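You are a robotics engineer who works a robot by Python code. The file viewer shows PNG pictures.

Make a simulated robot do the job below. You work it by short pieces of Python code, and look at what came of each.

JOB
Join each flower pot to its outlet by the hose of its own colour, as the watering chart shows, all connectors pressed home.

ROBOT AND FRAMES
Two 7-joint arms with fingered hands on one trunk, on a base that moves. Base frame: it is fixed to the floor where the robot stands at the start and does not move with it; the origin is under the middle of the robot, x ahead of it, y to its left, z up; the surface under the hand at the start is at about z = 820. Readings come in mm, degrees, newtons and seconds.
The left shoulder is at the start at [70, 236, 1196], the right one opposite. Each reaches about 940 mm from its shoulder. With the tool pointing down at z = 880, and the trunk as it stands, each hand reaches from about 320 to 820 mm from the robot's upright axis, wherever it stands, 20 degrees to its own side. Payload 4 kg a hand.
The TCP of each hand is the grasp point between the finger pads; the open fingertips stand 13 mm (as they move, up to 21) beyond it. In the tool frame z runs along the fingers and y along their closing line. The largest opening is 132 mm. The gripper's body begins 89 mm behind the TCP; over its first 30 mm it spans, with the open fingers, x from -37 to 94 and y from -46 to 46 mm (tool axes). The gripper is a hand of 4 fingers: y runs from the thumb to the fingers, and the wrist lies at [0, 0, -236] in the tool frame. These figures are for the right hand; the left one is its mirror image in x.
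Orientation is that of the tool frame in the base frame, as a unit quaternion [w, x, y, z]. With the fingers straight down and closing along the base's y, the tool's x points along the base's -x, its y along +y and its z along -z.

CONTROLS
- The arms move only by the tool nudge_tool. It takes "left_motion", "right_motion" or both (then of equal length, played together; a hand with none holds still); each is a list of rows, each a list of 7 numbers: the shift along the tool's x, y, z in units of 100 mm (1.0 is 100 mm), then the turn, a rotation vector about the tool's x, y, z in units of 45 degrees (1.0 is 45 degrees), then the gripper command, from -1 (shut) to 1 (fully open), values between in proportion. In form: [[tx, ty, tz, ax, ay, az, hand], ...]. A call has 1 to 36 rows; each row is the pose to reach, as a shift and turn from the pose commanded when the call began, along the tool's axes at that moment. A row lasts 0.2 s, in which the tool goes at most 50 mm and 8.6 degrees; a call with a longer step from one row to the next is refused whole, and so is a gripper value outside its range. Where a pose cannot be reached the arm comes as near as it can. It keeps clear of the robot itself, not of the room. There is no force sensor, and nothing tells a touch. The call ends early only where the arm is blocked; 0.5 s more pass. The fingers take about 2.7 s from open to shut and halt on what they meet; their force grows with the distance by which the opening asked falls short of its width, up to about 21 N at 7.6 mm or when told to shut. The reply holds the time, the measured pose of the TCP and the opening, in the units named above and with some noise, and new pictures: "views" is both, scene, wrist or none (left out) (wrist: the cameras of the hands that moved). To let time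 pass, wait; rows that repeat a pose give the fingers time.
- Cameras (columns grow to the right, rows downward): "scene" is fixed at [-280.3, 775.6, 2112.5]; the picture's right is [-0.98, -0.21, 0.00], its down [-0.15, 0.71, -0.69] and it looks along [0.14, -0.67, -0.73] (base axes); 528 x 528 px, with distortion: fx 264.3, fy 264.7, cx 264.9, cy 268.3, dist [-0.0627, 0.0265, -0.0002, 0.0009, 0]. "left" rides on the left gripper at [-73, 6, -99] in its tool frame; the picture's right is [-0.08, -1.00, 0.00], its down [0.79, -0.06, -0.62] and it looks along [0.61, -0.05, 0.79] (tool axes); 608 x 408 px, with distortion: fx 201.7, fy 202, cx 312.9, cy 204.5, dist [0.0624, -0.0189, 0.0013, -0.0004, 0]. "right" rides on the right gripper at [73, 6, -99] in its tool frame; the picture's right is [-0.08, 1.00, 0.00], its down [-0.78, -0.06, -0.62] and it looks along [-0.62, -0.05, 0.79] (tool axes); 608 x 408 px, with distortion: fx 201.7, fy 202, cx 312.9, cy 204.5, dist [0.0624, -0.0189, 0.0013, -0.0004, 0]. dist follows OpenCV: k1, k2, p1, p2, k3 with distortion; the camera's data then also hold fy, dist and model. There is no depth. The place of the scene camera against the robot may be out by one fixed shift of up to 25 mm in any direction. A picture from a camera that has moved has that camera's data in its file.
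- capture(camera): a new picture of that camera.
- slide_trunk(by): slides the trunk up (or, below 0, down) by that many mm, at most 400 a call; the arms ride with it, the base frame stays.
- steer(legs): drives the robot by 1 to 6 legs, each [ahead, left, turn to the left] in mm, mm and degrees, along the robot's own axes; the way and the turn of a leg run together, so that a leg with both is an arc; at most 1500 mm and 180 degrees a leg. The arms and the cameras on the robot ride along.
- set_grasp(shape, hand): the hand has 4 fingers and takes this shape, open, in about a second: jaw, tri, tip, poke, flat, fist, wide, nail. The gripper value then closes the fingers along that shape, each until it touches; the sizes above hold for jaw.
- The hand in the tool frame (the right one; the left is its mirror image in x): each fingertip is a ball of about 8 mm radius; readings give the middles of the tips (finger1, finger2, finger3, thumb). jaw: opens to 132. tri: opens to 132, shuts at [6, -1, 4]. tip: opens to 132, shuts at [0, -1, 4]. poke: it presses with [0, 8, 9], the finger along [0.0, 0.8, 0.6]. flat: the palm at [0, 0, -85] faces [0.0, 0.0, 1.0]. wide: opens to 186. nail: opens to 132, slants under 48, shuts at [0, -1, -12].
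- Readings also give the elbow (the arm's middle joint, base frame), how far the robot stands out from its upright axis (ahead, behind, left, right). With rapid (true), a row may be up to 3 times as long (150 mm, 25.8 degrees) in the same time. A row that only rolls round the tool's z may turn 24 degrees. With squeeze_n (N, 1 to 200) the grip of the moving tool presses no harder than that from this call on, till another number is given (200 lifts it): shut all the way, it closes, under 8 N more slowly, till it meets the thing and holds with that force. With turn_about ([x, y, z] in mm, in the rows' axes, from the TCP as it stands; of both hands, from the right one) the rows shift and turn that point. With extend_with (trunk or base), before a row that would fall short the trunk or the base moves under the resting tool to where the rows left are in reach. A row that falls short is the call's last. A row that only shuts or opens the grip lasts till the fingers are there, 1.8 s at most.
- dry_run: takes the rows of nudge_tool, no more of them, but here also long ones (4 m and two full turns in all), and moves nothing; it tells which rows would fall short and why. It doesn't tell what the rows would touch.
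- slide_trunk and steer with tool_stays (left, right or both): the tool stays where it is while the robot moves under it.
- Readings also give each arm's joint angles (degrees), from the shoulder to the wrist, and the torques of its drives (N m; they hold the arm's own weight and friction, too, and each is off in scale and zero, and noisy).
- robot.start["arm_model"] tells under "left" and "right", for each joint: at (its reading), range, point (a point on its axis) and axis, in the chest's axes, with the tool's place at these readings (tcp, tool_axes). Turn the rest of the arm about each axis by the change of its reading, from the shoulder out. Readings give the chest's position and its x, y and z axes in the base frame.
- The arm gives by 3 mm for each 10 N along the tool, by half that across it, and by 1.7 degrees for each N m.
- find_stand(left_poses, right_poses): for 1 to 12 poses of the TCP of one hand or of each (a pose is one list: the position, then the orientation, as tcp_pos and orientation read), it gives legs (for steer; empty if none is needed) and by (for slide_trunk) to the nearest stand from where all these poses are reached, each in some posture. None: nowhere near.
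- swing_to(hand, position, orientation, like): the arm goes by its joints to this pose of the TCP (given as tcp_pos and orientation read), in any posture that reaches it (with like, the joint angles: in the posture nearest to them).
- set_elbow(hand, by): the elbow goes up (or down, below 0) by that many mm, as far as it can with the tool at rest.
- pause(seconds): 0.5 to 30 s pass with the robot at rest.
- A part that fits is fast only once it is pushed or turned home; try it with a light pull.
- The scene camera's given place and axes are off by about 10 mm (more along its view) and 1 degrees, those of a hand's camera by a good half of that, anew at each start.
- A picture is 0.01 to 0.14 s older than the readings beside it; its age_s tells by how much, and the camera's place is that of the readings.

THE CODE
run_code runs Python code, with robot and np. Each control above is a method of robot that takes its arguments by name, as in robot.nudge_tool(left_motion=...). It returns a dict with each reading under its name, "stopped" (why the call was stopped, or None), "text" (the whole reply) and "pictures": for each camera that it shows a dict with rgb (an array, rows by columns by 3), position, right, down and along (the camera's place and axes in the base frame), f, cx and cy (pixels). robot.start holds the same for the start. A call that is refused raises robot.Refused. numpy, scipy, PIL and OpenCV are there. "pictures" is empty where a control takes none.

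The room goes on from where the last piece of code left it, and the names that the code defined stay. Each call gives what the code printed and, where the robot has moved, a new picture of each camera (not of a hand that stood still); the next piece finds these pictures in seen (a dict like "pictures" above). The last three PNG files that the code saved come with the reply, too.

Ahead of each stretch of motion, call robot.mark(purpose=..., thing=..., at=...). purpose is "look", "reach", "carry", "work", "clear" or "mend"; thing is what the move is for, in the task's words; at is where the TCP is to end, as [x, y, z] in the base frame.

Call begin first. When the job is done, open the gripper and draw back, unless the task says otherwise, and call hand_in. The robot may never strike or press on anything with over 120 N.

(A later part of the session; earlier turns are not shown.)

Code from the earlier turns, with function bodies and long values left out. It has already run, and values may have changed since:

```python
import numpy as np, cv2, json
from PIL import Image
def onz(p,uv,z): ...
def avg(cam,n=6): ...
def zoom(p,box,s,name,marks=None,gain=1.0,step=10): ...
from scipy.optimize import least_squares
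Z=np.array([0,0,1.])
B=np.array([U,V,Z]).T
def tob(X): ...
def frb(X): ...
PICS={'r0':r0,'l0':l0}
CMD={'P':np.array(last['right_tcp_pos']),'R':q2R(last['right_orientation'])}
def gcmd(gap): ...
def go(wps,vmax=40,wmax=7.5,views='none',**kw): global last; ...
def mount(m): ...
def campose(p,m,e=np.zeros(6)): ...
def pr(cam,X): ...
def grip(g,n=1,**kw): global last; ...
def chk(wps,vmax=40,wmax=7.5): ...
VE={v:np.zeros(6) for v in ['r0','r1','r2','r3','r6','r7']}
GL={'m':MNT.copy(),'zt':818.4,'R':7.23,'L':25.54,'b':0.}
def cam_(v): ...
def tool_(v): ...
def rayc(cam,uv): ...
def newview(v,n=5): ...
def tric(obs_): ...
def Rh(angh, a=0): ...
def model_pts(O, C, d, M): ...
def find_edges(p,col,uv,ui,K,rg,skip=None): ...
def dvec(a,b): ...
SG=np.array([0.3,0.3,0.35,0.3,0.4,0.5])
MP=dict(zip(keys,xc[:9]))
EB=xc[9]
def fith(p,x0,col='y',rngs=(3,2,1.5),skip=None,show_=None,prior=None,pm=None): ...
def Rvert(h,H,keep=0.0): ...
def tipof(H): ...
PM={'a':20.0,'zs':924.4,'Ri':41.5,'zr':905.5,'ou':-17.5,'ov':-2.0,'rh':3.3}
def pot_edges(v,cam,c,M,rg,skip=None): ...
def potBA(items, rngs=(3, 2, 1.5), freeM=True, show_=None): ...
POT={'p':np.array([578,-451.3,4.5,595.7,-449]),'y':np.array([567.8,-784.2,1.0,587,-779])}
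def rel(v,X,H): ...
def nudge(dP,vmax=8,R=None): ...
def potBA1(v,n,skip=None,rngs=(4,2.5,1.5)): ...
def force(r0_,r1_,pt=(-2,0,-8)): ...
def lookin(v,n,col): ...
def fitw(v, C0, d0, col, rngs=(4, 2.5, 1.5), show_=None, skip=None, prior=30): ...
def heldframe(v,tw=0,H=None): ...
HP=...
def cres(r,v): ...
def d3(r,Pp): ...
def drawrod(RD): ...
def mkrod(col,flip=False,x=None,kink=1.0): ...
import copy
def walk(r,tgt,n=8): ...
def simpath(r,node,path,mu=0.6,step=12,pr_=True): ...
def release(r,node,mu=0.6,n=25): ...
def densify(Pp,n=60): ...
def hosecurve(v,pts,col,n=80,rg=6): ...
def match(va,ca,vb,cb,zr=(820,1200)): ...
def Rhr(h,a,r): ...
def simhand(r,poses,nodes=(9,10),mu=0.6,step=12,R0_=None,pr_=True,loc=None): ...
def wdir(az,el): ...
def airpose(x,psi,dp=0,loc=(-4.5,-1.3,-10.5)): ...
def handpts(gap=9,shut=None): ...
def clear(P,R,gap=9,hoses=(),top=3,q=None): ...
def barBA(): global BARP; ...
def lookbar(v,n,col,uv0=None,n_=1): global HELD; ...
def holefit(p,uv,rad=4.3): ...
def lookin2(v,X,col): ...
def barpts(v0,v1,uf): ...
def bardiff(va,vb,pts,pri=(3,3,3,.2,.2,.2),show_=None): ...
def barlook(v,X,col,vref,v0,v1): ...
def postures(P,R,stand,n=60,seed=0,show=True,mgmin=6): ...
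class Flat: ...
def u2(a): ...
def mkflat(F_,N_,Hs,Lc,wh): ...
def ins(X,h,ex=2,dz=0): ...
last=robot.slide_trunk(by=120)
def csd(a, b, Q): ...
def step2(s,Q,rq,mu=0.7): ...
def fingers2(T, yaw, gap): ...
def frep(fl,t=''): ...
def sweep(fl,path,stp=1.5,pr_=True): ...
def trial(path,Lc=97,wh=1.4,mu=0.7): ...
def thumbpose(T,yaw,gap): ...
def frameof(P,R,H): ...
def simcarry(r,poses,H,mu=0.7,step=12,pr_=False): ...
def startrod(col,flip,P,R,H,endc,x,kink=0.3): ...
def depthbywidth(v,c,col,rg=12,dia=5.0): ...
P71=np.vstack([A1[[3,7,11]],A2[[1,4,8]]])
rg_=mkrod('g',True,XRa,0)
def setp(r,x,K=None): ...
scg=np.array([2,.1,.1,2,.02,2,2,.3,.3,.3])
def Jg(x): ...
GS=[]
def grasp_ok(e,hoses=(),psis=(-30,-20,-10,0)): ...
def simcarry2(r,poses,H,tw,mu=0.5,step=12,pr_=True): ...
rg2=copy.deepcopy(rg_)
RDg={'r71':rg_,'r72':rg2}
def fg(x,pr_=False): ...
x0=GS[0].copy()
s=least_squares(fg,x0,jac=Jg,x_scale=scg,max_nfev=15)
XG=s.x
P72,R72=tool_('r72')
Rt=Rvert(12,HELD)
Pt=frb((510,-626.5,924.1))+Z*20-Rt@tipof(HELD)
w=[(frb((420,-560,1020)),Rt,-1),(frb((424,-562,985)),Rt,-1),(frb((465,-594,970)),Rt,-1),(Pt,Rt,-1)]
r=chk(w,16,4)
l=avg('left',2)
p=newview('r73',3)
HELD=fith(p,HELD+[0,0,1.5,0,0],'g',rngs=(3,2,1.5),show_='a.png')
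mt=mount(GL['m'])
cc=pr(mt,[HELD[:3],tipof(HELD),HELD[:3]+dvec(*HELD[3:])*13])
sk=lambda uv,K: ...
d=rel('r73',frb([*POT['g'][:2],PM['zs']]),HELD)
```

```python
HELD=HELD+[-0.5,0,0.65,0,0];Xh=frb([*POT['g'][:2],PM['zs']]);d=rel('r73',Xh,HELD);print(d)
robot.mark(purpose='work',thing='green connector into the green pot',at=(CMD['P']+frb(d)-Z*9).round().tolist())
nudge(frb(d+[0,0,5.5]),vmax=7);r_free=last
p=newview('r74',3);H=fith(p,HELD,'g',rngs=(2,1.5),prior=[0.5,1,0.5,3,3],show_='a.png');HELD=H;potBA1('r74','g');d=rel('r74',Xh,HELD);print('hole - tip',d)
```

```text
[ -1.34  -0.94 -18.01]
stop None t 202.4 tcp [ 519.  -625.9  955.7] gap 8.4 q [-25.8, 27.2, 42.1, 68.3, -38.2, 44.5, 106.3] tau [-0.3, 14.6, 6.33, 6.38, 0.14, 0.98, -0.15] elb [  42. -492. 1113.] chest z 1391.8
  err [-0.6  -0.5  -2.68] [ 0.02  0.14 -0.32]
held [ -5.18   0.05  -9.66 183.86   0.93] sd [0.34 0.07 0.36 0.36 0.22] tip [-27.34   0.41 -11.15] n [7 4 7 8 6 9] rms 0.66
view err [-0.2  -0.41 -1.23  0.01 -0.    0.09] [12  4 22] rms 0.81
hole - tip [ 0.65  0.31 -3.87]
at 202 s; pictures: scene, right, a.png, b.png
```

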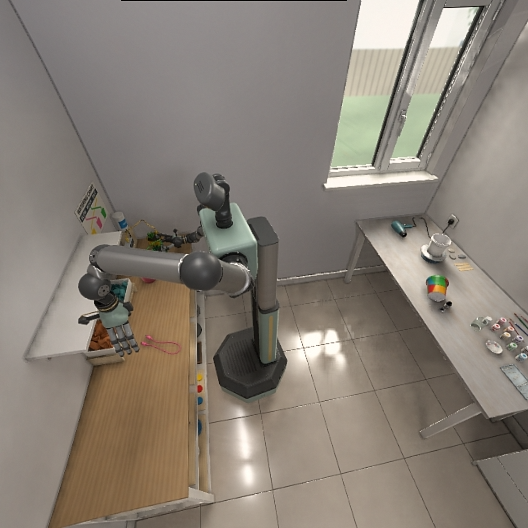

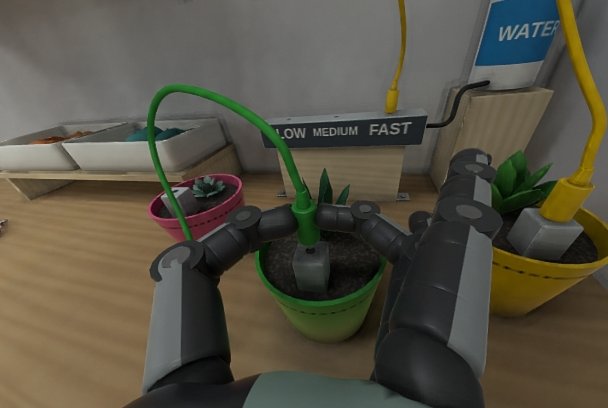

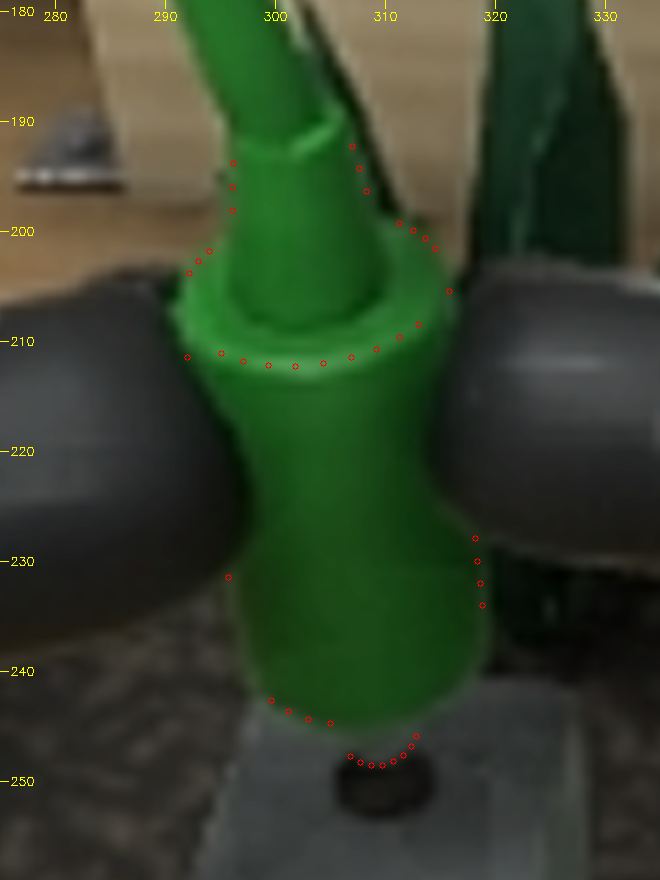

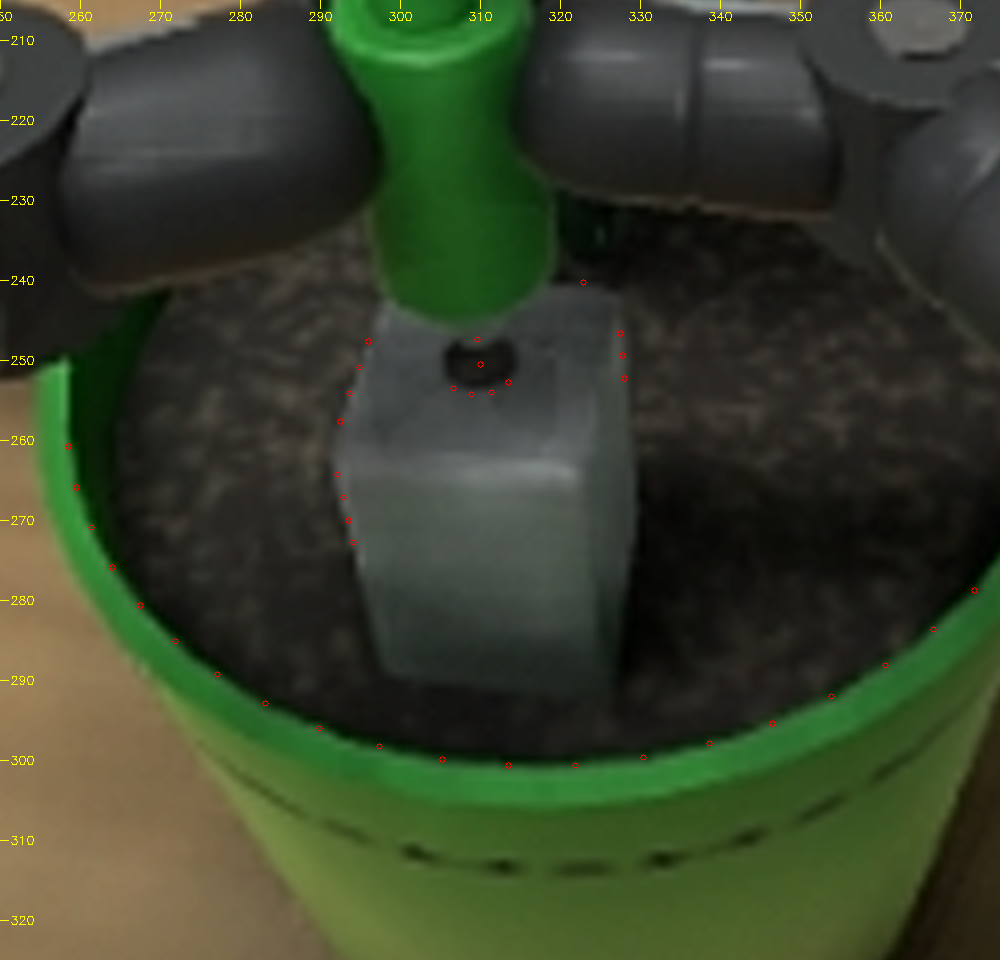

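```python
P0=CMD['P']+frb([0.7,0.35,0]);R0=CMD['R']
go([(P0-Z*2,R0,-1),(P0-Z*10,R0,-1)],vmax=2.5);force(r_free,last);d=lookin('r75','g','g')
```

```text
stop None t 203.7 tcp [ 522.1 -624.5  950. ] gap 8.5 q [-25.0, 27.5, 41.1, 66.6, -38.0, 45.4, 105.5] tau [-1.05, 14.32, 4.7, 4.74, -0.15, 0.43, -0.15] elb [  50. -488. 1113.] chest z 1391.8
  err [1.71 0.57 1.62] [-0.07  0.07 -0.22]
force on hand [ 0.7 -0.4  3. ]
held [ -5.06   0.1   -9.14 183.29   1.64] sd [0.39 0.1  0.59 0.95 0.33] tip [-27.23   0.74 -10.41] n [7 0 8 0 5 9] rms 0.53
view err [ 0.49 -0.45 -0.06 -0.01  0.04  0.07] [10  0 22] rms 0.60
hole - tip [-0.97 -0.22  2.63]
at 204 s; pictures: scene, right, b.png
```

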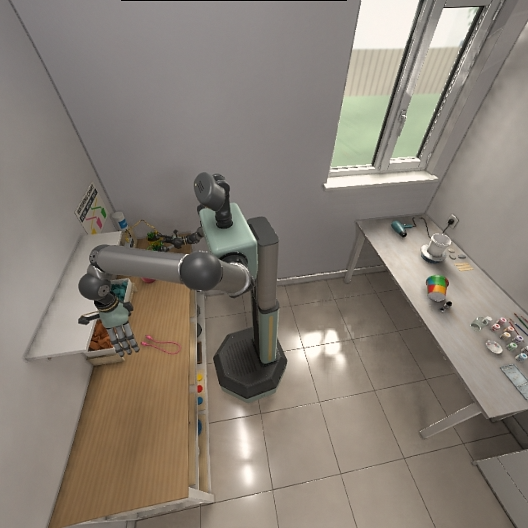

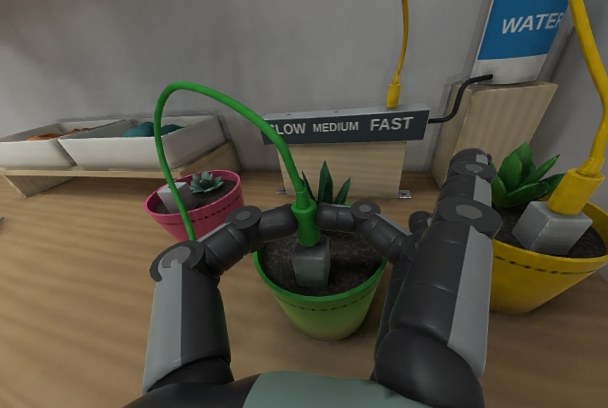

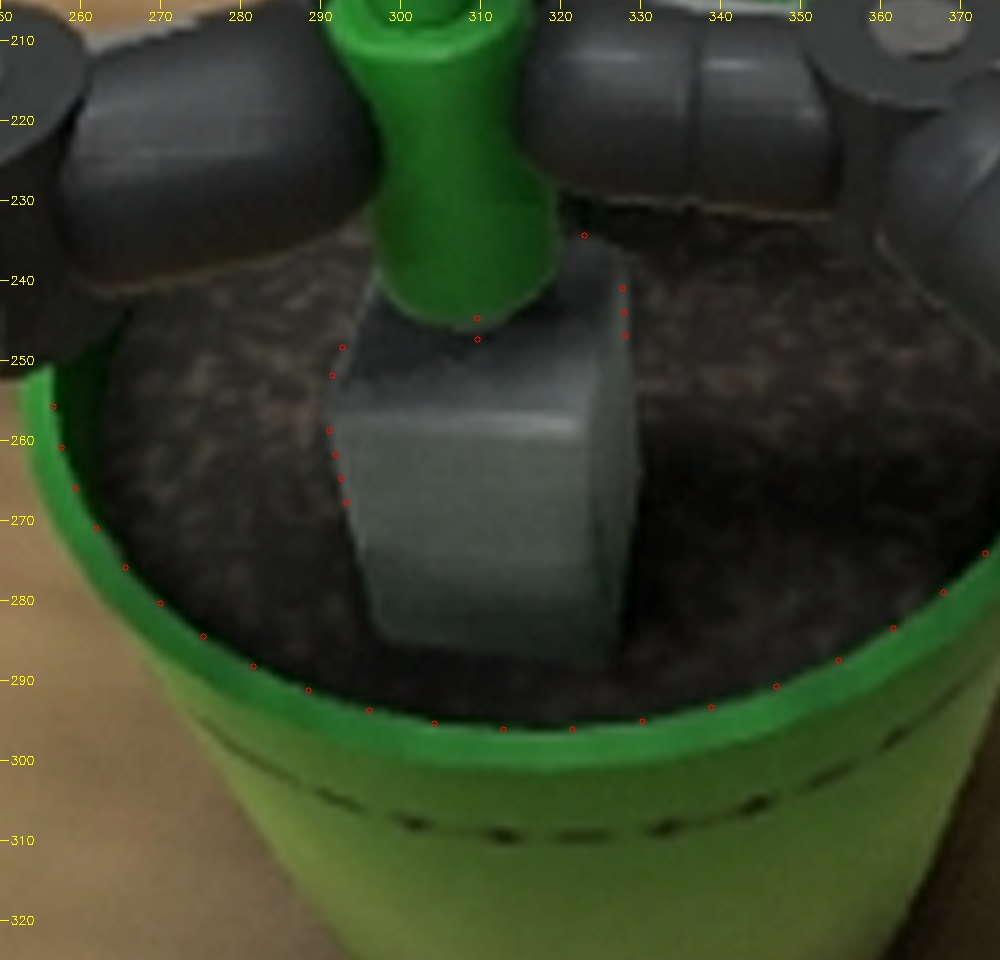

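```python
P0=CMD['P']+frb([-1.2,-0.3,0])
go([(P0-Z*3,R0,-1),(P0-Z*15+frb([-1,0,0]),R0,-1)],vmax=2.5);force(r_free,last);d=lookin('r76','g','g')
```

```text
stop None t 205.5 tcp [ 519.1 -625.8  941.4] gap 8.3 q [-23.9, 28.7, 39.2, 62.9, -37.7, 47.9, 104.2] tau [-5.69, 9.0, 1.06, -1.06, -0.5, -2.99, -0.14] elb [  58. -492. 1115.] chest z 1392.5
  err [ 0.94 -0.45  8.02] [-0.42 -0.22 -0.23]
t: 205.5
left_tcp_pos: [266.8, 446.1, 1360.8]
left_orientation: [-0.001, -0.287, 0.958, -0.001]
left_finger_gap: 131.8
left_shape: jaw
left_fingertips: [[-23.4, 73.8, 5.3], [0.1, 73.6, 4.9], [22.9, 73.5, 4.8], [0.0, -76.7, 4.1]]
left_joint angles: [-18.8, 146.1, 35.0, 104.1, -76.1, 50.5, -132.0]
left_joint torques: [11.44, 7.0, 5.31, -3.89, 0.19, 0.19, -0.02]
left_elbow: [-26.0, 385.7, 1669.2]
right_tcp_pos: [724.9, -368.2, 941.4]
right_orientation: [-0.225, 0.655, 0.202, 0.692]
right_finger_gap: 8.3
right_shape: nail
right_fingertips: [[22.9, 88.1, -1.3], [0.6, 11.6, -11.7], [-23.4, 78.0, 3.6
force on hand [ 0.1  1.3 17.9]
held [ -3.78   0.23  -9.32 184.35   2.01] sd [0.43 0.11 0.46 0.62 0.41] tip [-25.91   1.01 -11.  ] n [7 3 6 0 6 9] rms 0.86
view err [ 0.51 -1.05 -0.84 -0.01  0.01  0.06] [ 7  0 20] rms 0.67
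hole - tip [0.02 0.82 9.56]
at 206 s; pictures: scene, right, b.png
```

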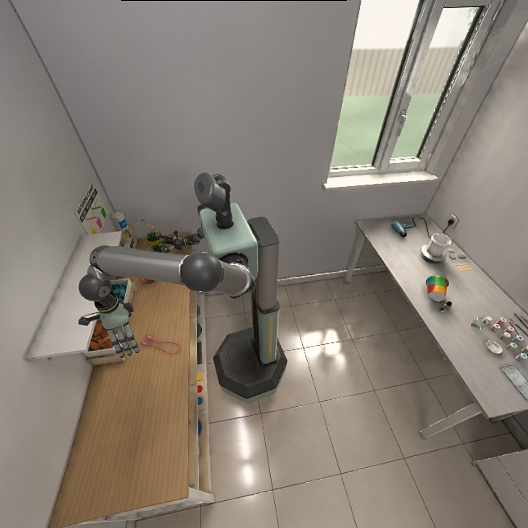

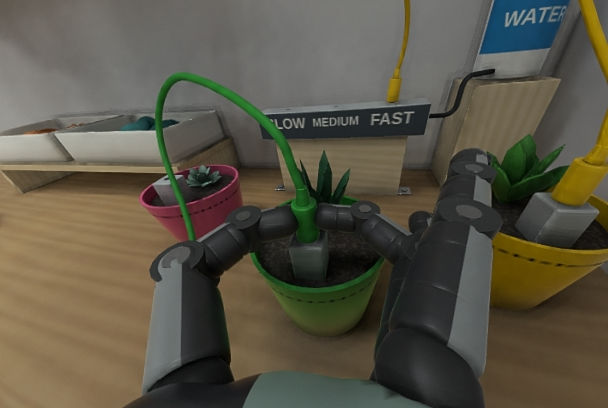

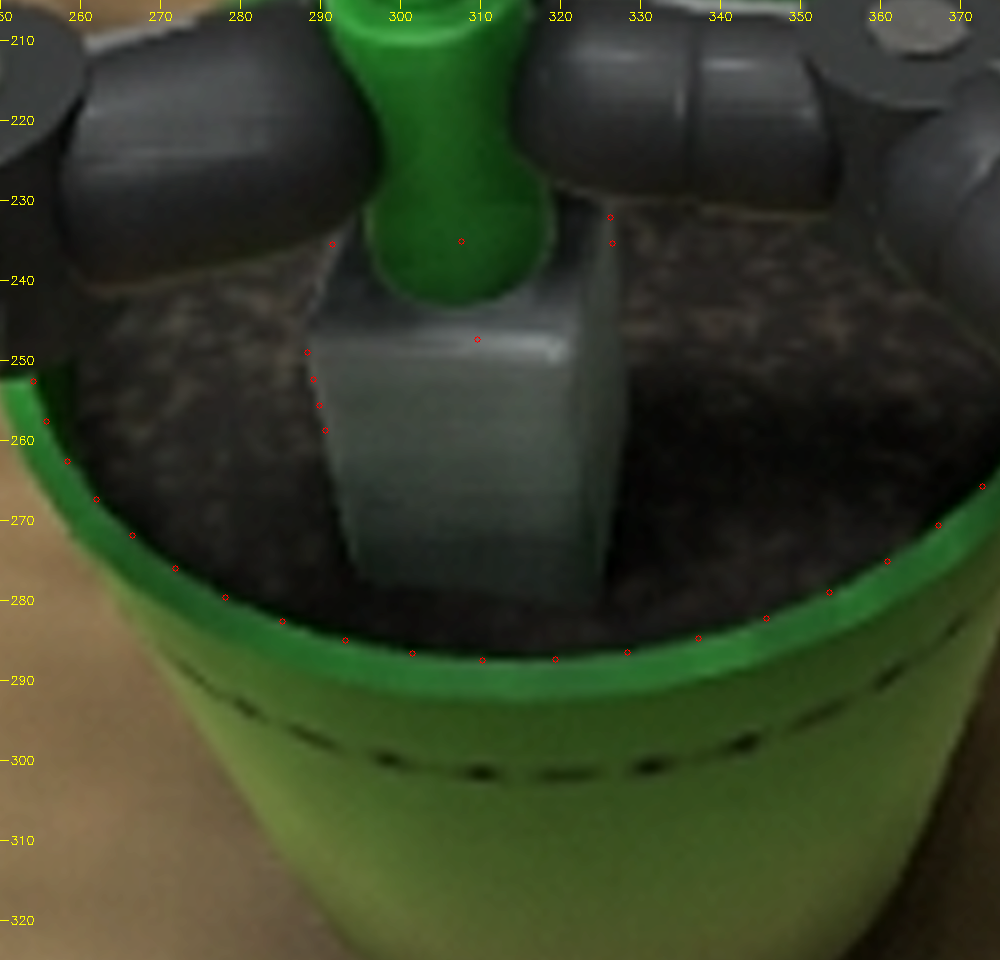

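```python
go([(CMD['P']+Z*15+frb([1,0.3,0]),R0,-1)],vmax=5);force(r_free,last);d=lookin('r77','g','g')
l=avg('left',3);print([tob(onz(l,uv,z)).round() for uv,z in (((566,142),825),((573,140),836))]);zoom(l,(540,110,608,170),10,'c.png',gain=1.4)
```

```text
stop None t 206.9 tcp [ 519.  -626.   947.4] gap 8.4 q [-25.0, 27.6, 40.9, 66.0, -38.2, 45.8, 105.2] tau [0.93, 16.36, 8.21, 8.02, 0.45, 2.4, -0.09] elb [  47. -488. 1111.] chest z 1391.1
  err [-0.14 -0.94 -0.98] [-0.06  0.15 -0.24]
force on hand [ 2.5  0.3 -6.1]
held [ -4.98   0.05  -9.44 183.47   1.16] sd [0.35 0.14 0.52 0.9  0.49] tip [-27.14   0.5  -10.79] n [5 0 8 0 6 9] rms 0.69
view err [ 1.05  0.65 -3.05  0.01  0.02  0.04] [10  0 20] rms 0.74
hole - tip [-0.27  0.22  7.98]
[array([ 448., -499.,  825.]), array([ 459., -500.,  836.])]
at 207 s; pictures: scene, right, b.png, c.png
```

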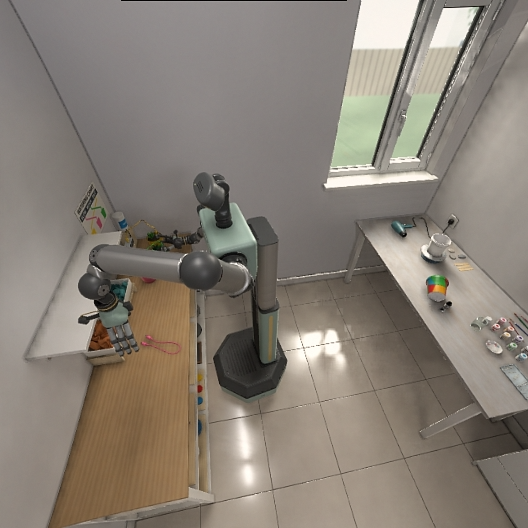

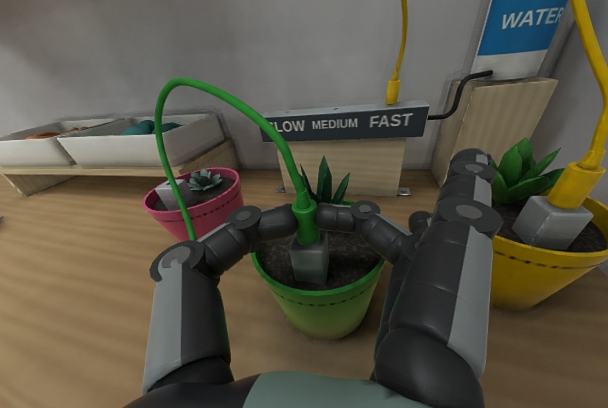

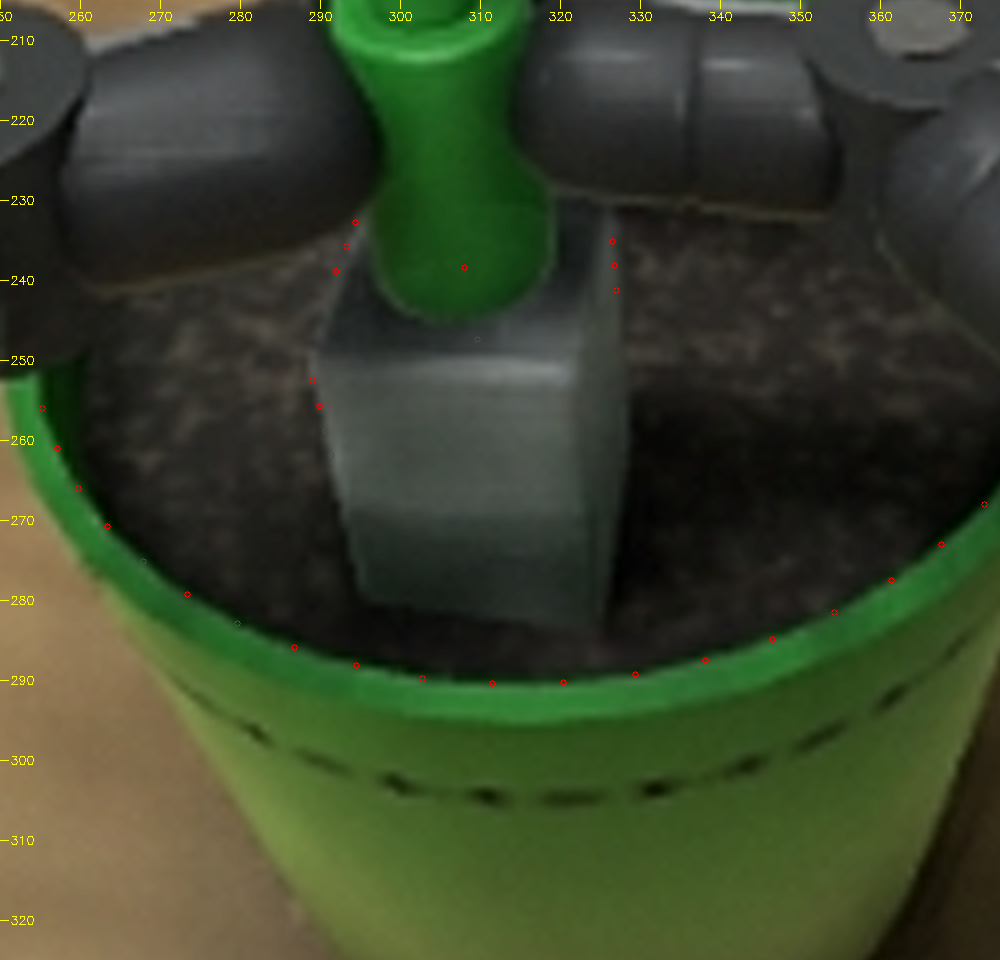

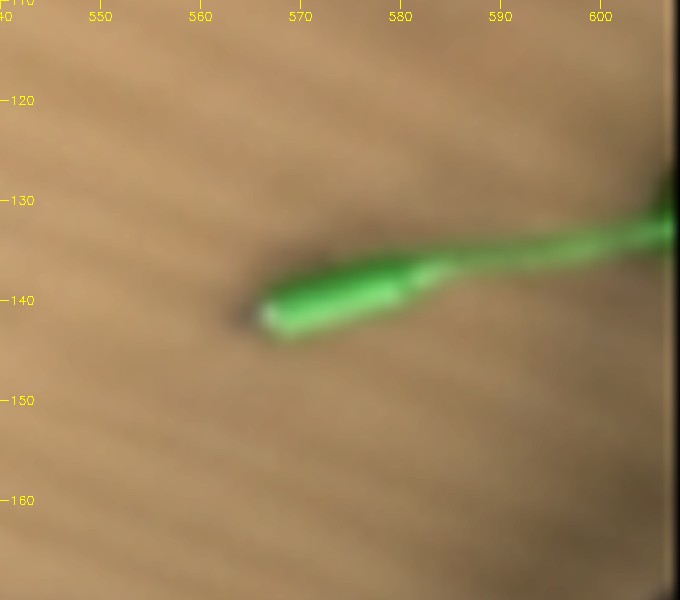

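```python
keep=dict(VE)
for v in ('r39','r40'):
    H=fith(PICS[v],[-3,-.9,-7,182,.7],'y',rngs=(2,1.5),skip=lambda uv,K:K==3);print(v,rel(v,frb([*POT['y'][:2],PM['zs']]),H))
for v in ('r42','r47','r74'):
    x=fitw(v,[567.1,-782.9,937.5],(0,-89),'y',rngs=(5,3,2,1.5),skip=lambda uv,K:K==3)
ims=[]
for v,X in (('r42',(567,-783,928)),('r47',(567,-783,928)),('r74',(567,-783,928)),('r59',(741,-691,963))):
    c=pr(cam_(v),frb(X))[0].astype(int);a=np.linspace(0,2*np.pi,16,endpoint=False);ring=np.c_[X[0]+7.1*np.cos(a),X[1]+7.1*np.sin(a),np.full(16,X[2]-3.8)]
    zoom(PICS[v],(c[0]-25,c[1]-30,c[0]+25,c[1]+20),6,'a.png',gain=1.5,marks=pr(cam_(v),ring@B.T));ims.append(np.array(Image.open('a.png')))
Image.fromarray(np.hstack(ims)).save('a.png')
```

```text
held [ -1.51  -0.64  -7.38 184.5    1.74] sd [0.41 0.1  0.44 0.57 0.35] tip [-23.64   0.04  -9.12] n [10 11  8  0  6  9] rms 0.90
r39 [ 0.17 -0.26  9.33]
held [ -2.22  -0.5   -7.8  182.67   1.48] sd [0.46 0.18 0.49 0.58 0.63] tip [-24.4    0.07  -8.84] n [7 4 8 0 6 9] rms 0.81
r40 [-1.15  1.89  6.48]
free [ 562.86 -783.95  942.03    8.6   -93.46] sd [ 0.88  0.67  1.04 10.73  0.73] [25 13  4  0  3  9] rms 1.01
free [ 561.32 -784.23  942.01  -12.87  -88.37] sd [ 0.71  0.39  0.96 11.76  0.6 ] [28 13  8  0  5  9] rms 0.97
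free [ 564.23 -784.69  937.87   -0.02  -90.01] sd [ 0.44  0.39  0.29 30.    0.32] [14 13  8  0  6  9] rms 1.00
at 207 s; pictures: a.png
```

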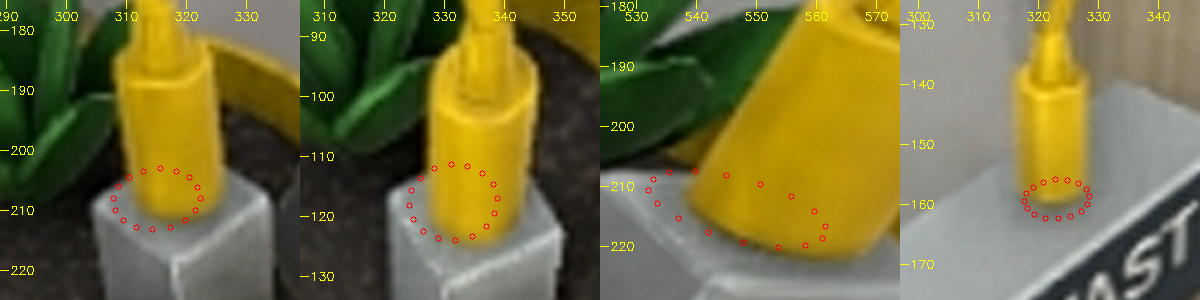

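```python
zoom(PICS['r73'],(495,185,600,290),9,'a.png',gain=1.4);zoom(PICS['r48'],(310,0,370,85),10,'b.png',gain=1.4)
```

```text
at 207 s; pictures: a.png, b.png
```

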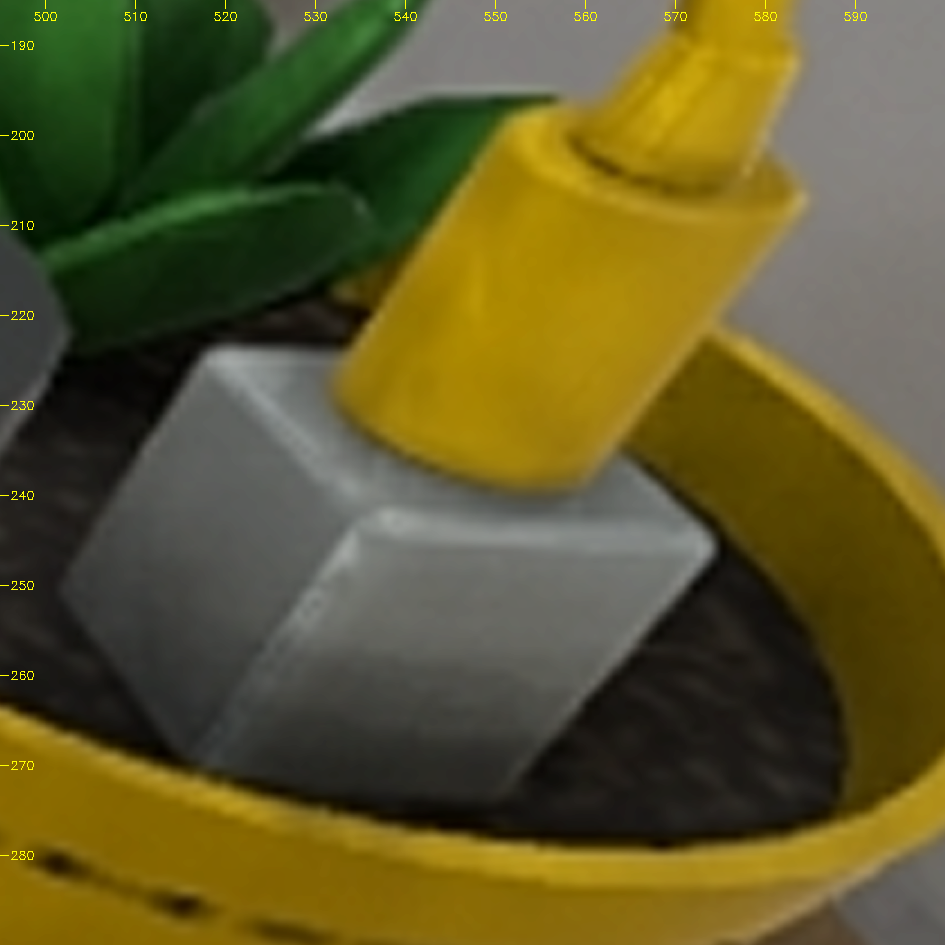

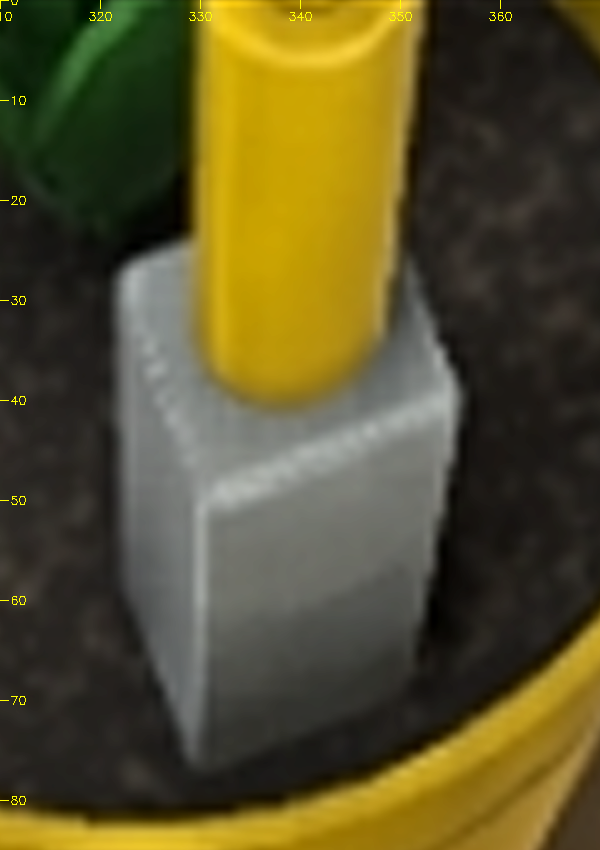

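```python
def seatgap(v,n,col,show_=None,init=None,useRim=True):
    c=POT[n];x=np.r_[np.zeros(3) if init is None else init,0.];p=PICS[v]
    def cm(x): return campose(p,GL['m'],np.r_[x[:3],0,0,0])
    def C(x): return frb([c[0],c[1],PM['zs']+MP['L']/2+x[3]])
    for rg in (4,2.5,1.5):
        cam=cm(x);P,I,K=model_pts(cam[0],C(x),-Z,MP);uvc=pr(cam,P);e2,n2,ok2=find_edges(p,col,uvc,pr(cam,I),K,rg,lambda uv,K:(K==3)|(K==4))
        hull=cv2.convexHull(uvc[K<3].astype(np.float32));sk=lambda uv,K:(K==1)|((K==2)&(not useRim))|np.array([cv2.pointPolygonTest(hull,(float(a),float(b)),True)>-2.5 for a,b in uv])
        e,nn,ok,K1,P1=pot_edges(v,cam,c,PM,rg,sk);O=cam[0]
        s=least_squares(lambda x:np.r_[((pr(cm(x),P1)-e)*nn).sum(1)[ok]/np.where(K1[ok]==0,0.3,1.0),((((pr(cm(x),model_pts(O,C(x),-Z,MP)[0])-e2)*n2).sum(1)+EB)/SG[K])[ok2],x[:3]/3],x,loss='soft_l1');x=s.x
    sd=np.sqrt(np.diag(np.linalg.inv(s.jac.T@s.jac)));print(v,n,'gap %.2f +- %.2f'%(x[3],sd[3]),'view',tob(x[:3]),np.bincount(K1[ok],minlength=3),np.bincount(K[ok2],minlength=6),'rms %.2f'%np.std(s.fun))
    if show_:
        q=pr(cm(x),C(x)-Z*12)[0].astype(int);zoom(p,(q[0]-45,q[1]-45,q[0]+45,q[1]+45),9,show_,gain=1.4,marks=np.vstack([pr(cm(x),P1)[ok],pr(cm(x),model_pts(O,C(x),-Z,MP)[0])[ok2]]))
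    return x
for v,sh in (('r73','a.png'),('r74',None),('r76',None),('r47','b.png'),('r42',None),('r71',None),('r46',None),('r43',None)): seatgap(v,'y','y',sh)
for v in ('r39','r40','r41'): seatgap(v,'y','y')
for v in ('r76','r77'): seatgap(v,'g','g')
```

```text
r73 y gap 0.65 +- 0.35 view [ 3.74 -0.45 -1.62] [2 0 7] [0 6 3 0 0 7] rms 0.78
r74 y gap 0.54 +- 0.45 view [ 1.55  2.11 -0.74] [5 0 9] [1 9 3 0 0 7] rms 0.66
r76 y gap 1.19 +- 0.29 view [1.45 1.92 0.36] [3 0 6] [ 0 10  4  0  0  8] rms 0.43
r47 y gap 1.38 +- 0.37 view [ 4.13  2.34 -1.07] [12  0 23] [24 13  8  0  0  9] rms 0.81
r42 y gap 1.49 +- 0.62 view [ 4.95  0.63 -3.76] [10  0 17] [22 13  3  0  0  9] rms 1.14
r71 y gap 1.25 +- 0.47 view [2.2  3.46 0.66] [ 9  0 19] [28 13  8  0  0  9] rms 0.82
r46 y gap 1.19 +- 0.58 view [ 2.47  1.47 -0.07] [11  0 22] [28 13  8  0  0  9] rms 1.15
r43 y gap 3.29 +- 0.98 view [3.71 4.51 2.93] [ 4  0 22] [15 12  5  0  0  9] rms 1.26
r39 y gap -0.82 +- 0.42 view [ 0.59  1.35 -1.52] [ 7  0 21] [10 10  8  0  0  9] rms 0.73
r40 y gap 1.63 +- 0.50 view [-1.37  0.29  1.15] [1 0 5] [5 0 0 0 0 1] rms 0.61
r41 y gap -2.29 +- 0.51 view [-1.11  0.59  0.22] [2 0 7] [4 0 1 0 0 0] rms 1.20
r76 g gap -0.85 +- 0.41 view [ 0.87 -0.84 -2.36] [ 7  0 19] [7 3 6 0 0 9] rms 0.60
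r77 g gap 1.19 +- 0.47 view [ 1.52  0.46 -3.39] [10  0 20] [2 0 1 0 0 1] rms 0.71
at 207 s; pictures: a.png, b.png
```

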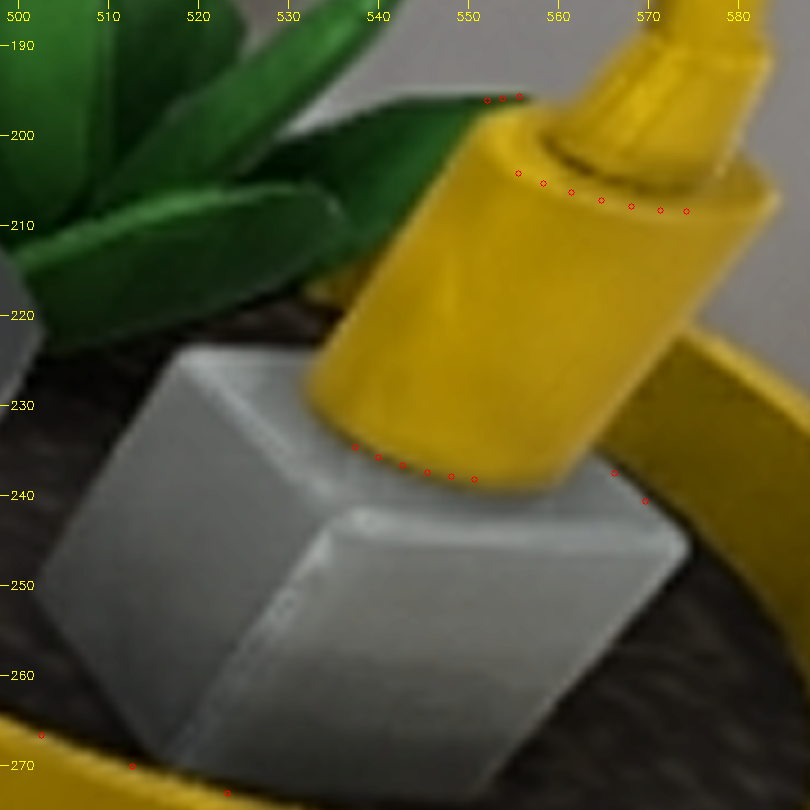

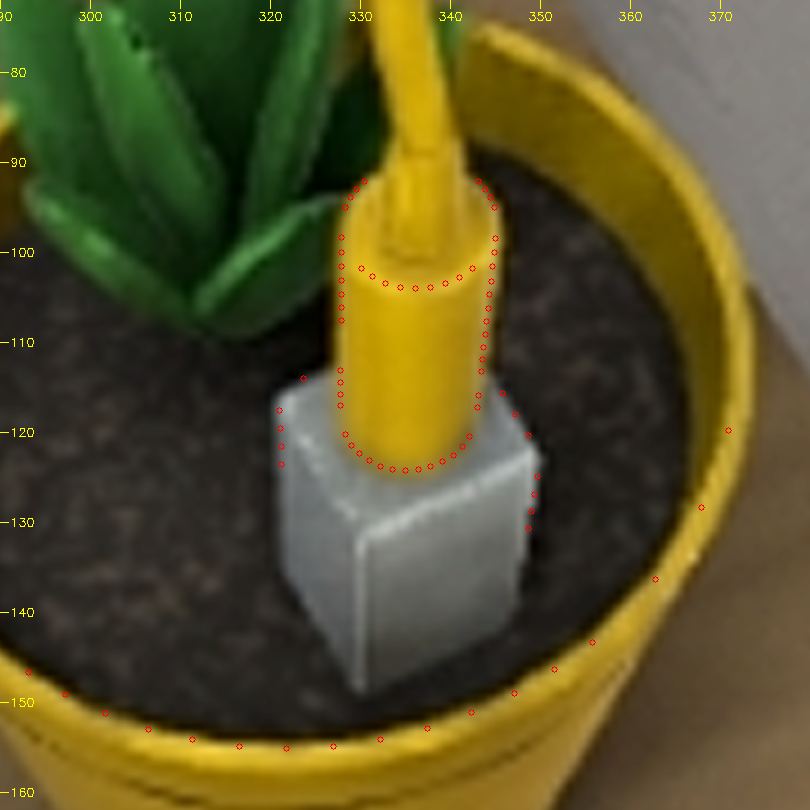

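```python
VE.update({k:v for k,v in keep.items()})
go([(CMD['P']-Z*12,R0,-1)],vmax=5);force(r_free,last)
robot.mark(purpose='clear',thing='green connector in the green pot',at=frb((465,-636,965)).round().tolist())
go([(CMD['P']+Z*6.5,R0,gcmd(14))],vmax=7);grip(gcmd(30))
p=newview('r78',3);seatgap('r78','g','g','a.png')
w=[(CMD['P']+Z*4-R0[:,2]*22,R0,gcmd(30)),(frb((465,-632,962)),Rh(10,6),gcmd(30))]
go(w,vmax=20,wmax=5);p=newview('r79',3);seatgap('r79','g','g','b.png');seatgap('r79','y','y')
```

```text
stop None t 207.6 tcp [ 518.8 -625.5  942.8] gap 8.2 q [-24.1, 28.3, 39.7, 63.6, -37.9, 47.6, 104.2] tau [-1.29, 12.25, 2.36, 2.28, -0.21, -1.25, -0.11] elb [  52. -492. 1111.] chest z 1392.1
  err [-0.39 -0.5   6.42] [-0.19 -0.41 -0.31]
force on hand [-2.6  0.1 10.3]
stop None t 208.3 tcp [ 518.5 -625.3  943.1] gap 11.5 q [-24.6, 27.8, 40.3, 64.8, -38.1, 46.6, 104.6] tau [0.86, 14.41, 5.63, 5.76, 0.04, 0.79, -0.12] elb [  49. -494. 1114.] chest z 1391.6
  err [-0.63 -0.29  0.22] [ 0.01 -0.02 -0.32]
stop None t 209.3 tcp [ 520.5 -625.   943.1] gap 30.8 q [-24.4, 27.8, 40.2, 64.7, -38.1, 46.6, 104.6] tau [0.11, 15.46, 5.91, 5.37, 0.09, 0.86, -0.14] elb [  49. -494. 1114.] chest z 1391.7
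[[22.6, 101.4, -10.8], [0.4, 24.1, -11.0], [-23.2, 101.2, -10.2], [-0.4, -25.7, -13.1]]
r78 g gap 1.03 +- 0.31 view [ 3.48 -0.77 -0.46] [13  0 22] [17 11  5  0  0  9] rms 1.03
stop None t 210.6 tcp [ 465.7 -630.8  962.5] gap 30.7 q [-35.8, 22.2, 49.6, 82.1, -40.0, 33.7, 109.8] tau [-3.09, 12.86, 6.67, 5.39, 0.29, 0.91, -0.16] elb [ -16. -475. 1129.] chest z 1391.7
  err [0.7 1.2 0.5] [ 0.24 -0.11 -0.34]
r79 g gap 0.90 +- 0.56 view [ 3.26 -1.49 -0.32] [12  0 15] [19 13  8  0  0  9] rms 0.96
r79 y gap 1.62 +- 0.40 view [2.06 0.31 1.7 ] [ 6  0 16] [16  6  8  0  0  8] rms 0.87
at 211 s; pictures: scene, right, a.png, b.png
```

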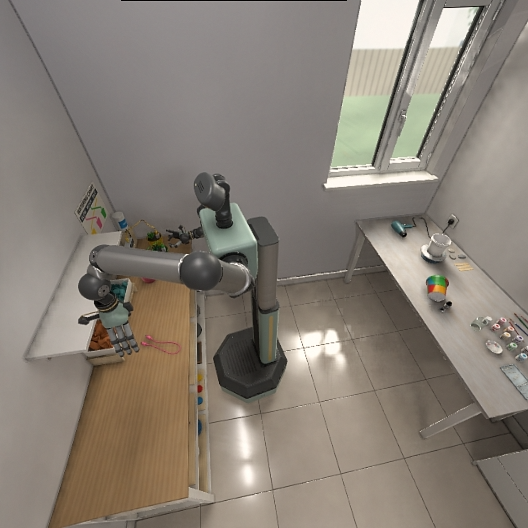

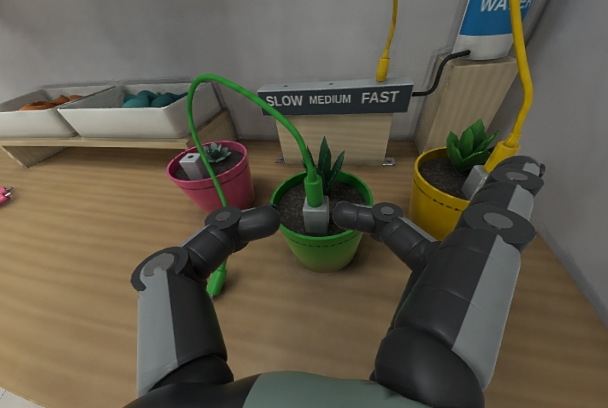

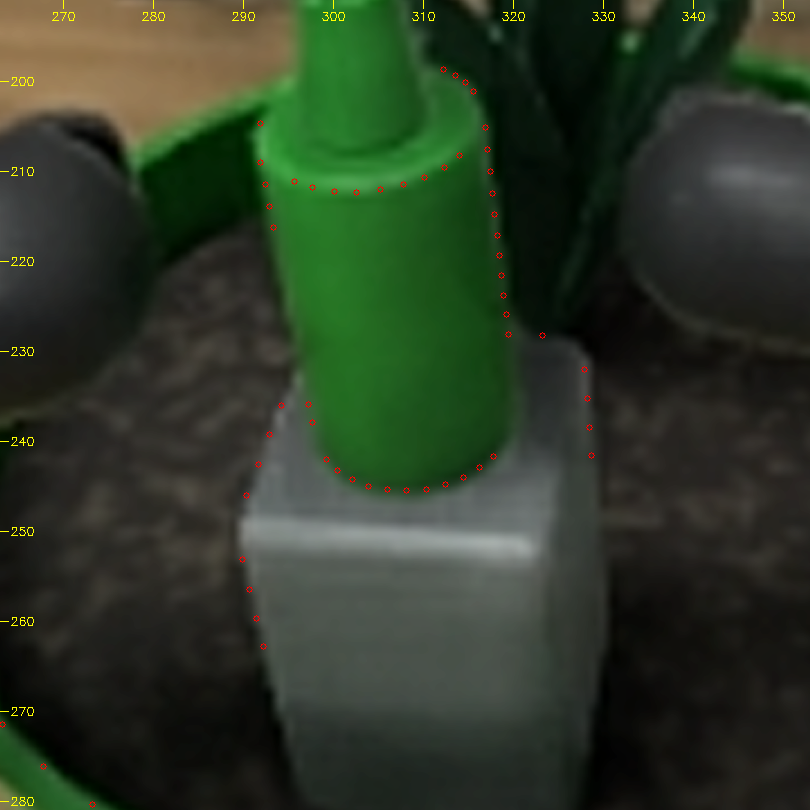

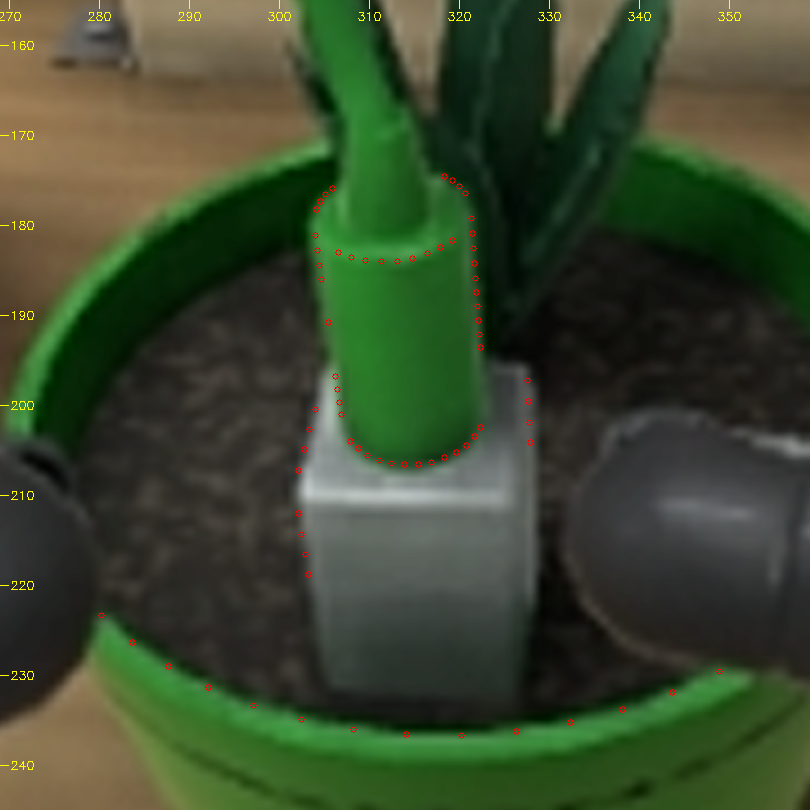

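```python
p=newview('r79',4);c=cam_('r79');zoom(p,(185,245,245,315),12,'c.png',gain=1.6)
o,d=rayc(c,(216,284));C0=tob(o+d*(836-o[2])/d[2]);print(C0)
l=avg('left',3);print(tob(tric([('r79',(216,284)),(l,(573,139.8))])[0]))
for az,el in ((180,-45),(165,-40)): x79=fitw('r79',C0,(az,el),'g',rngs=(4,3,2,1.5),show_='a.png')
```

```text
[ 457.82 -514.35  836.  ]
[ 459.4  -509.49  828.77]
free [ 462.79 -510.51  833.17  161.68  -39.07] sd [0.54 1.01 1.55 1.26 1.04] [26 10  4  3  3  7] rms 0.70
free [ 465.69 -502.77  821.06  174.67  -25.87] sd [0.76 1.37 2.09 1.6  2.01] [26 10  3  1  4  7] rms 1.05
at 211 s; pictures: c.png, a.png
```

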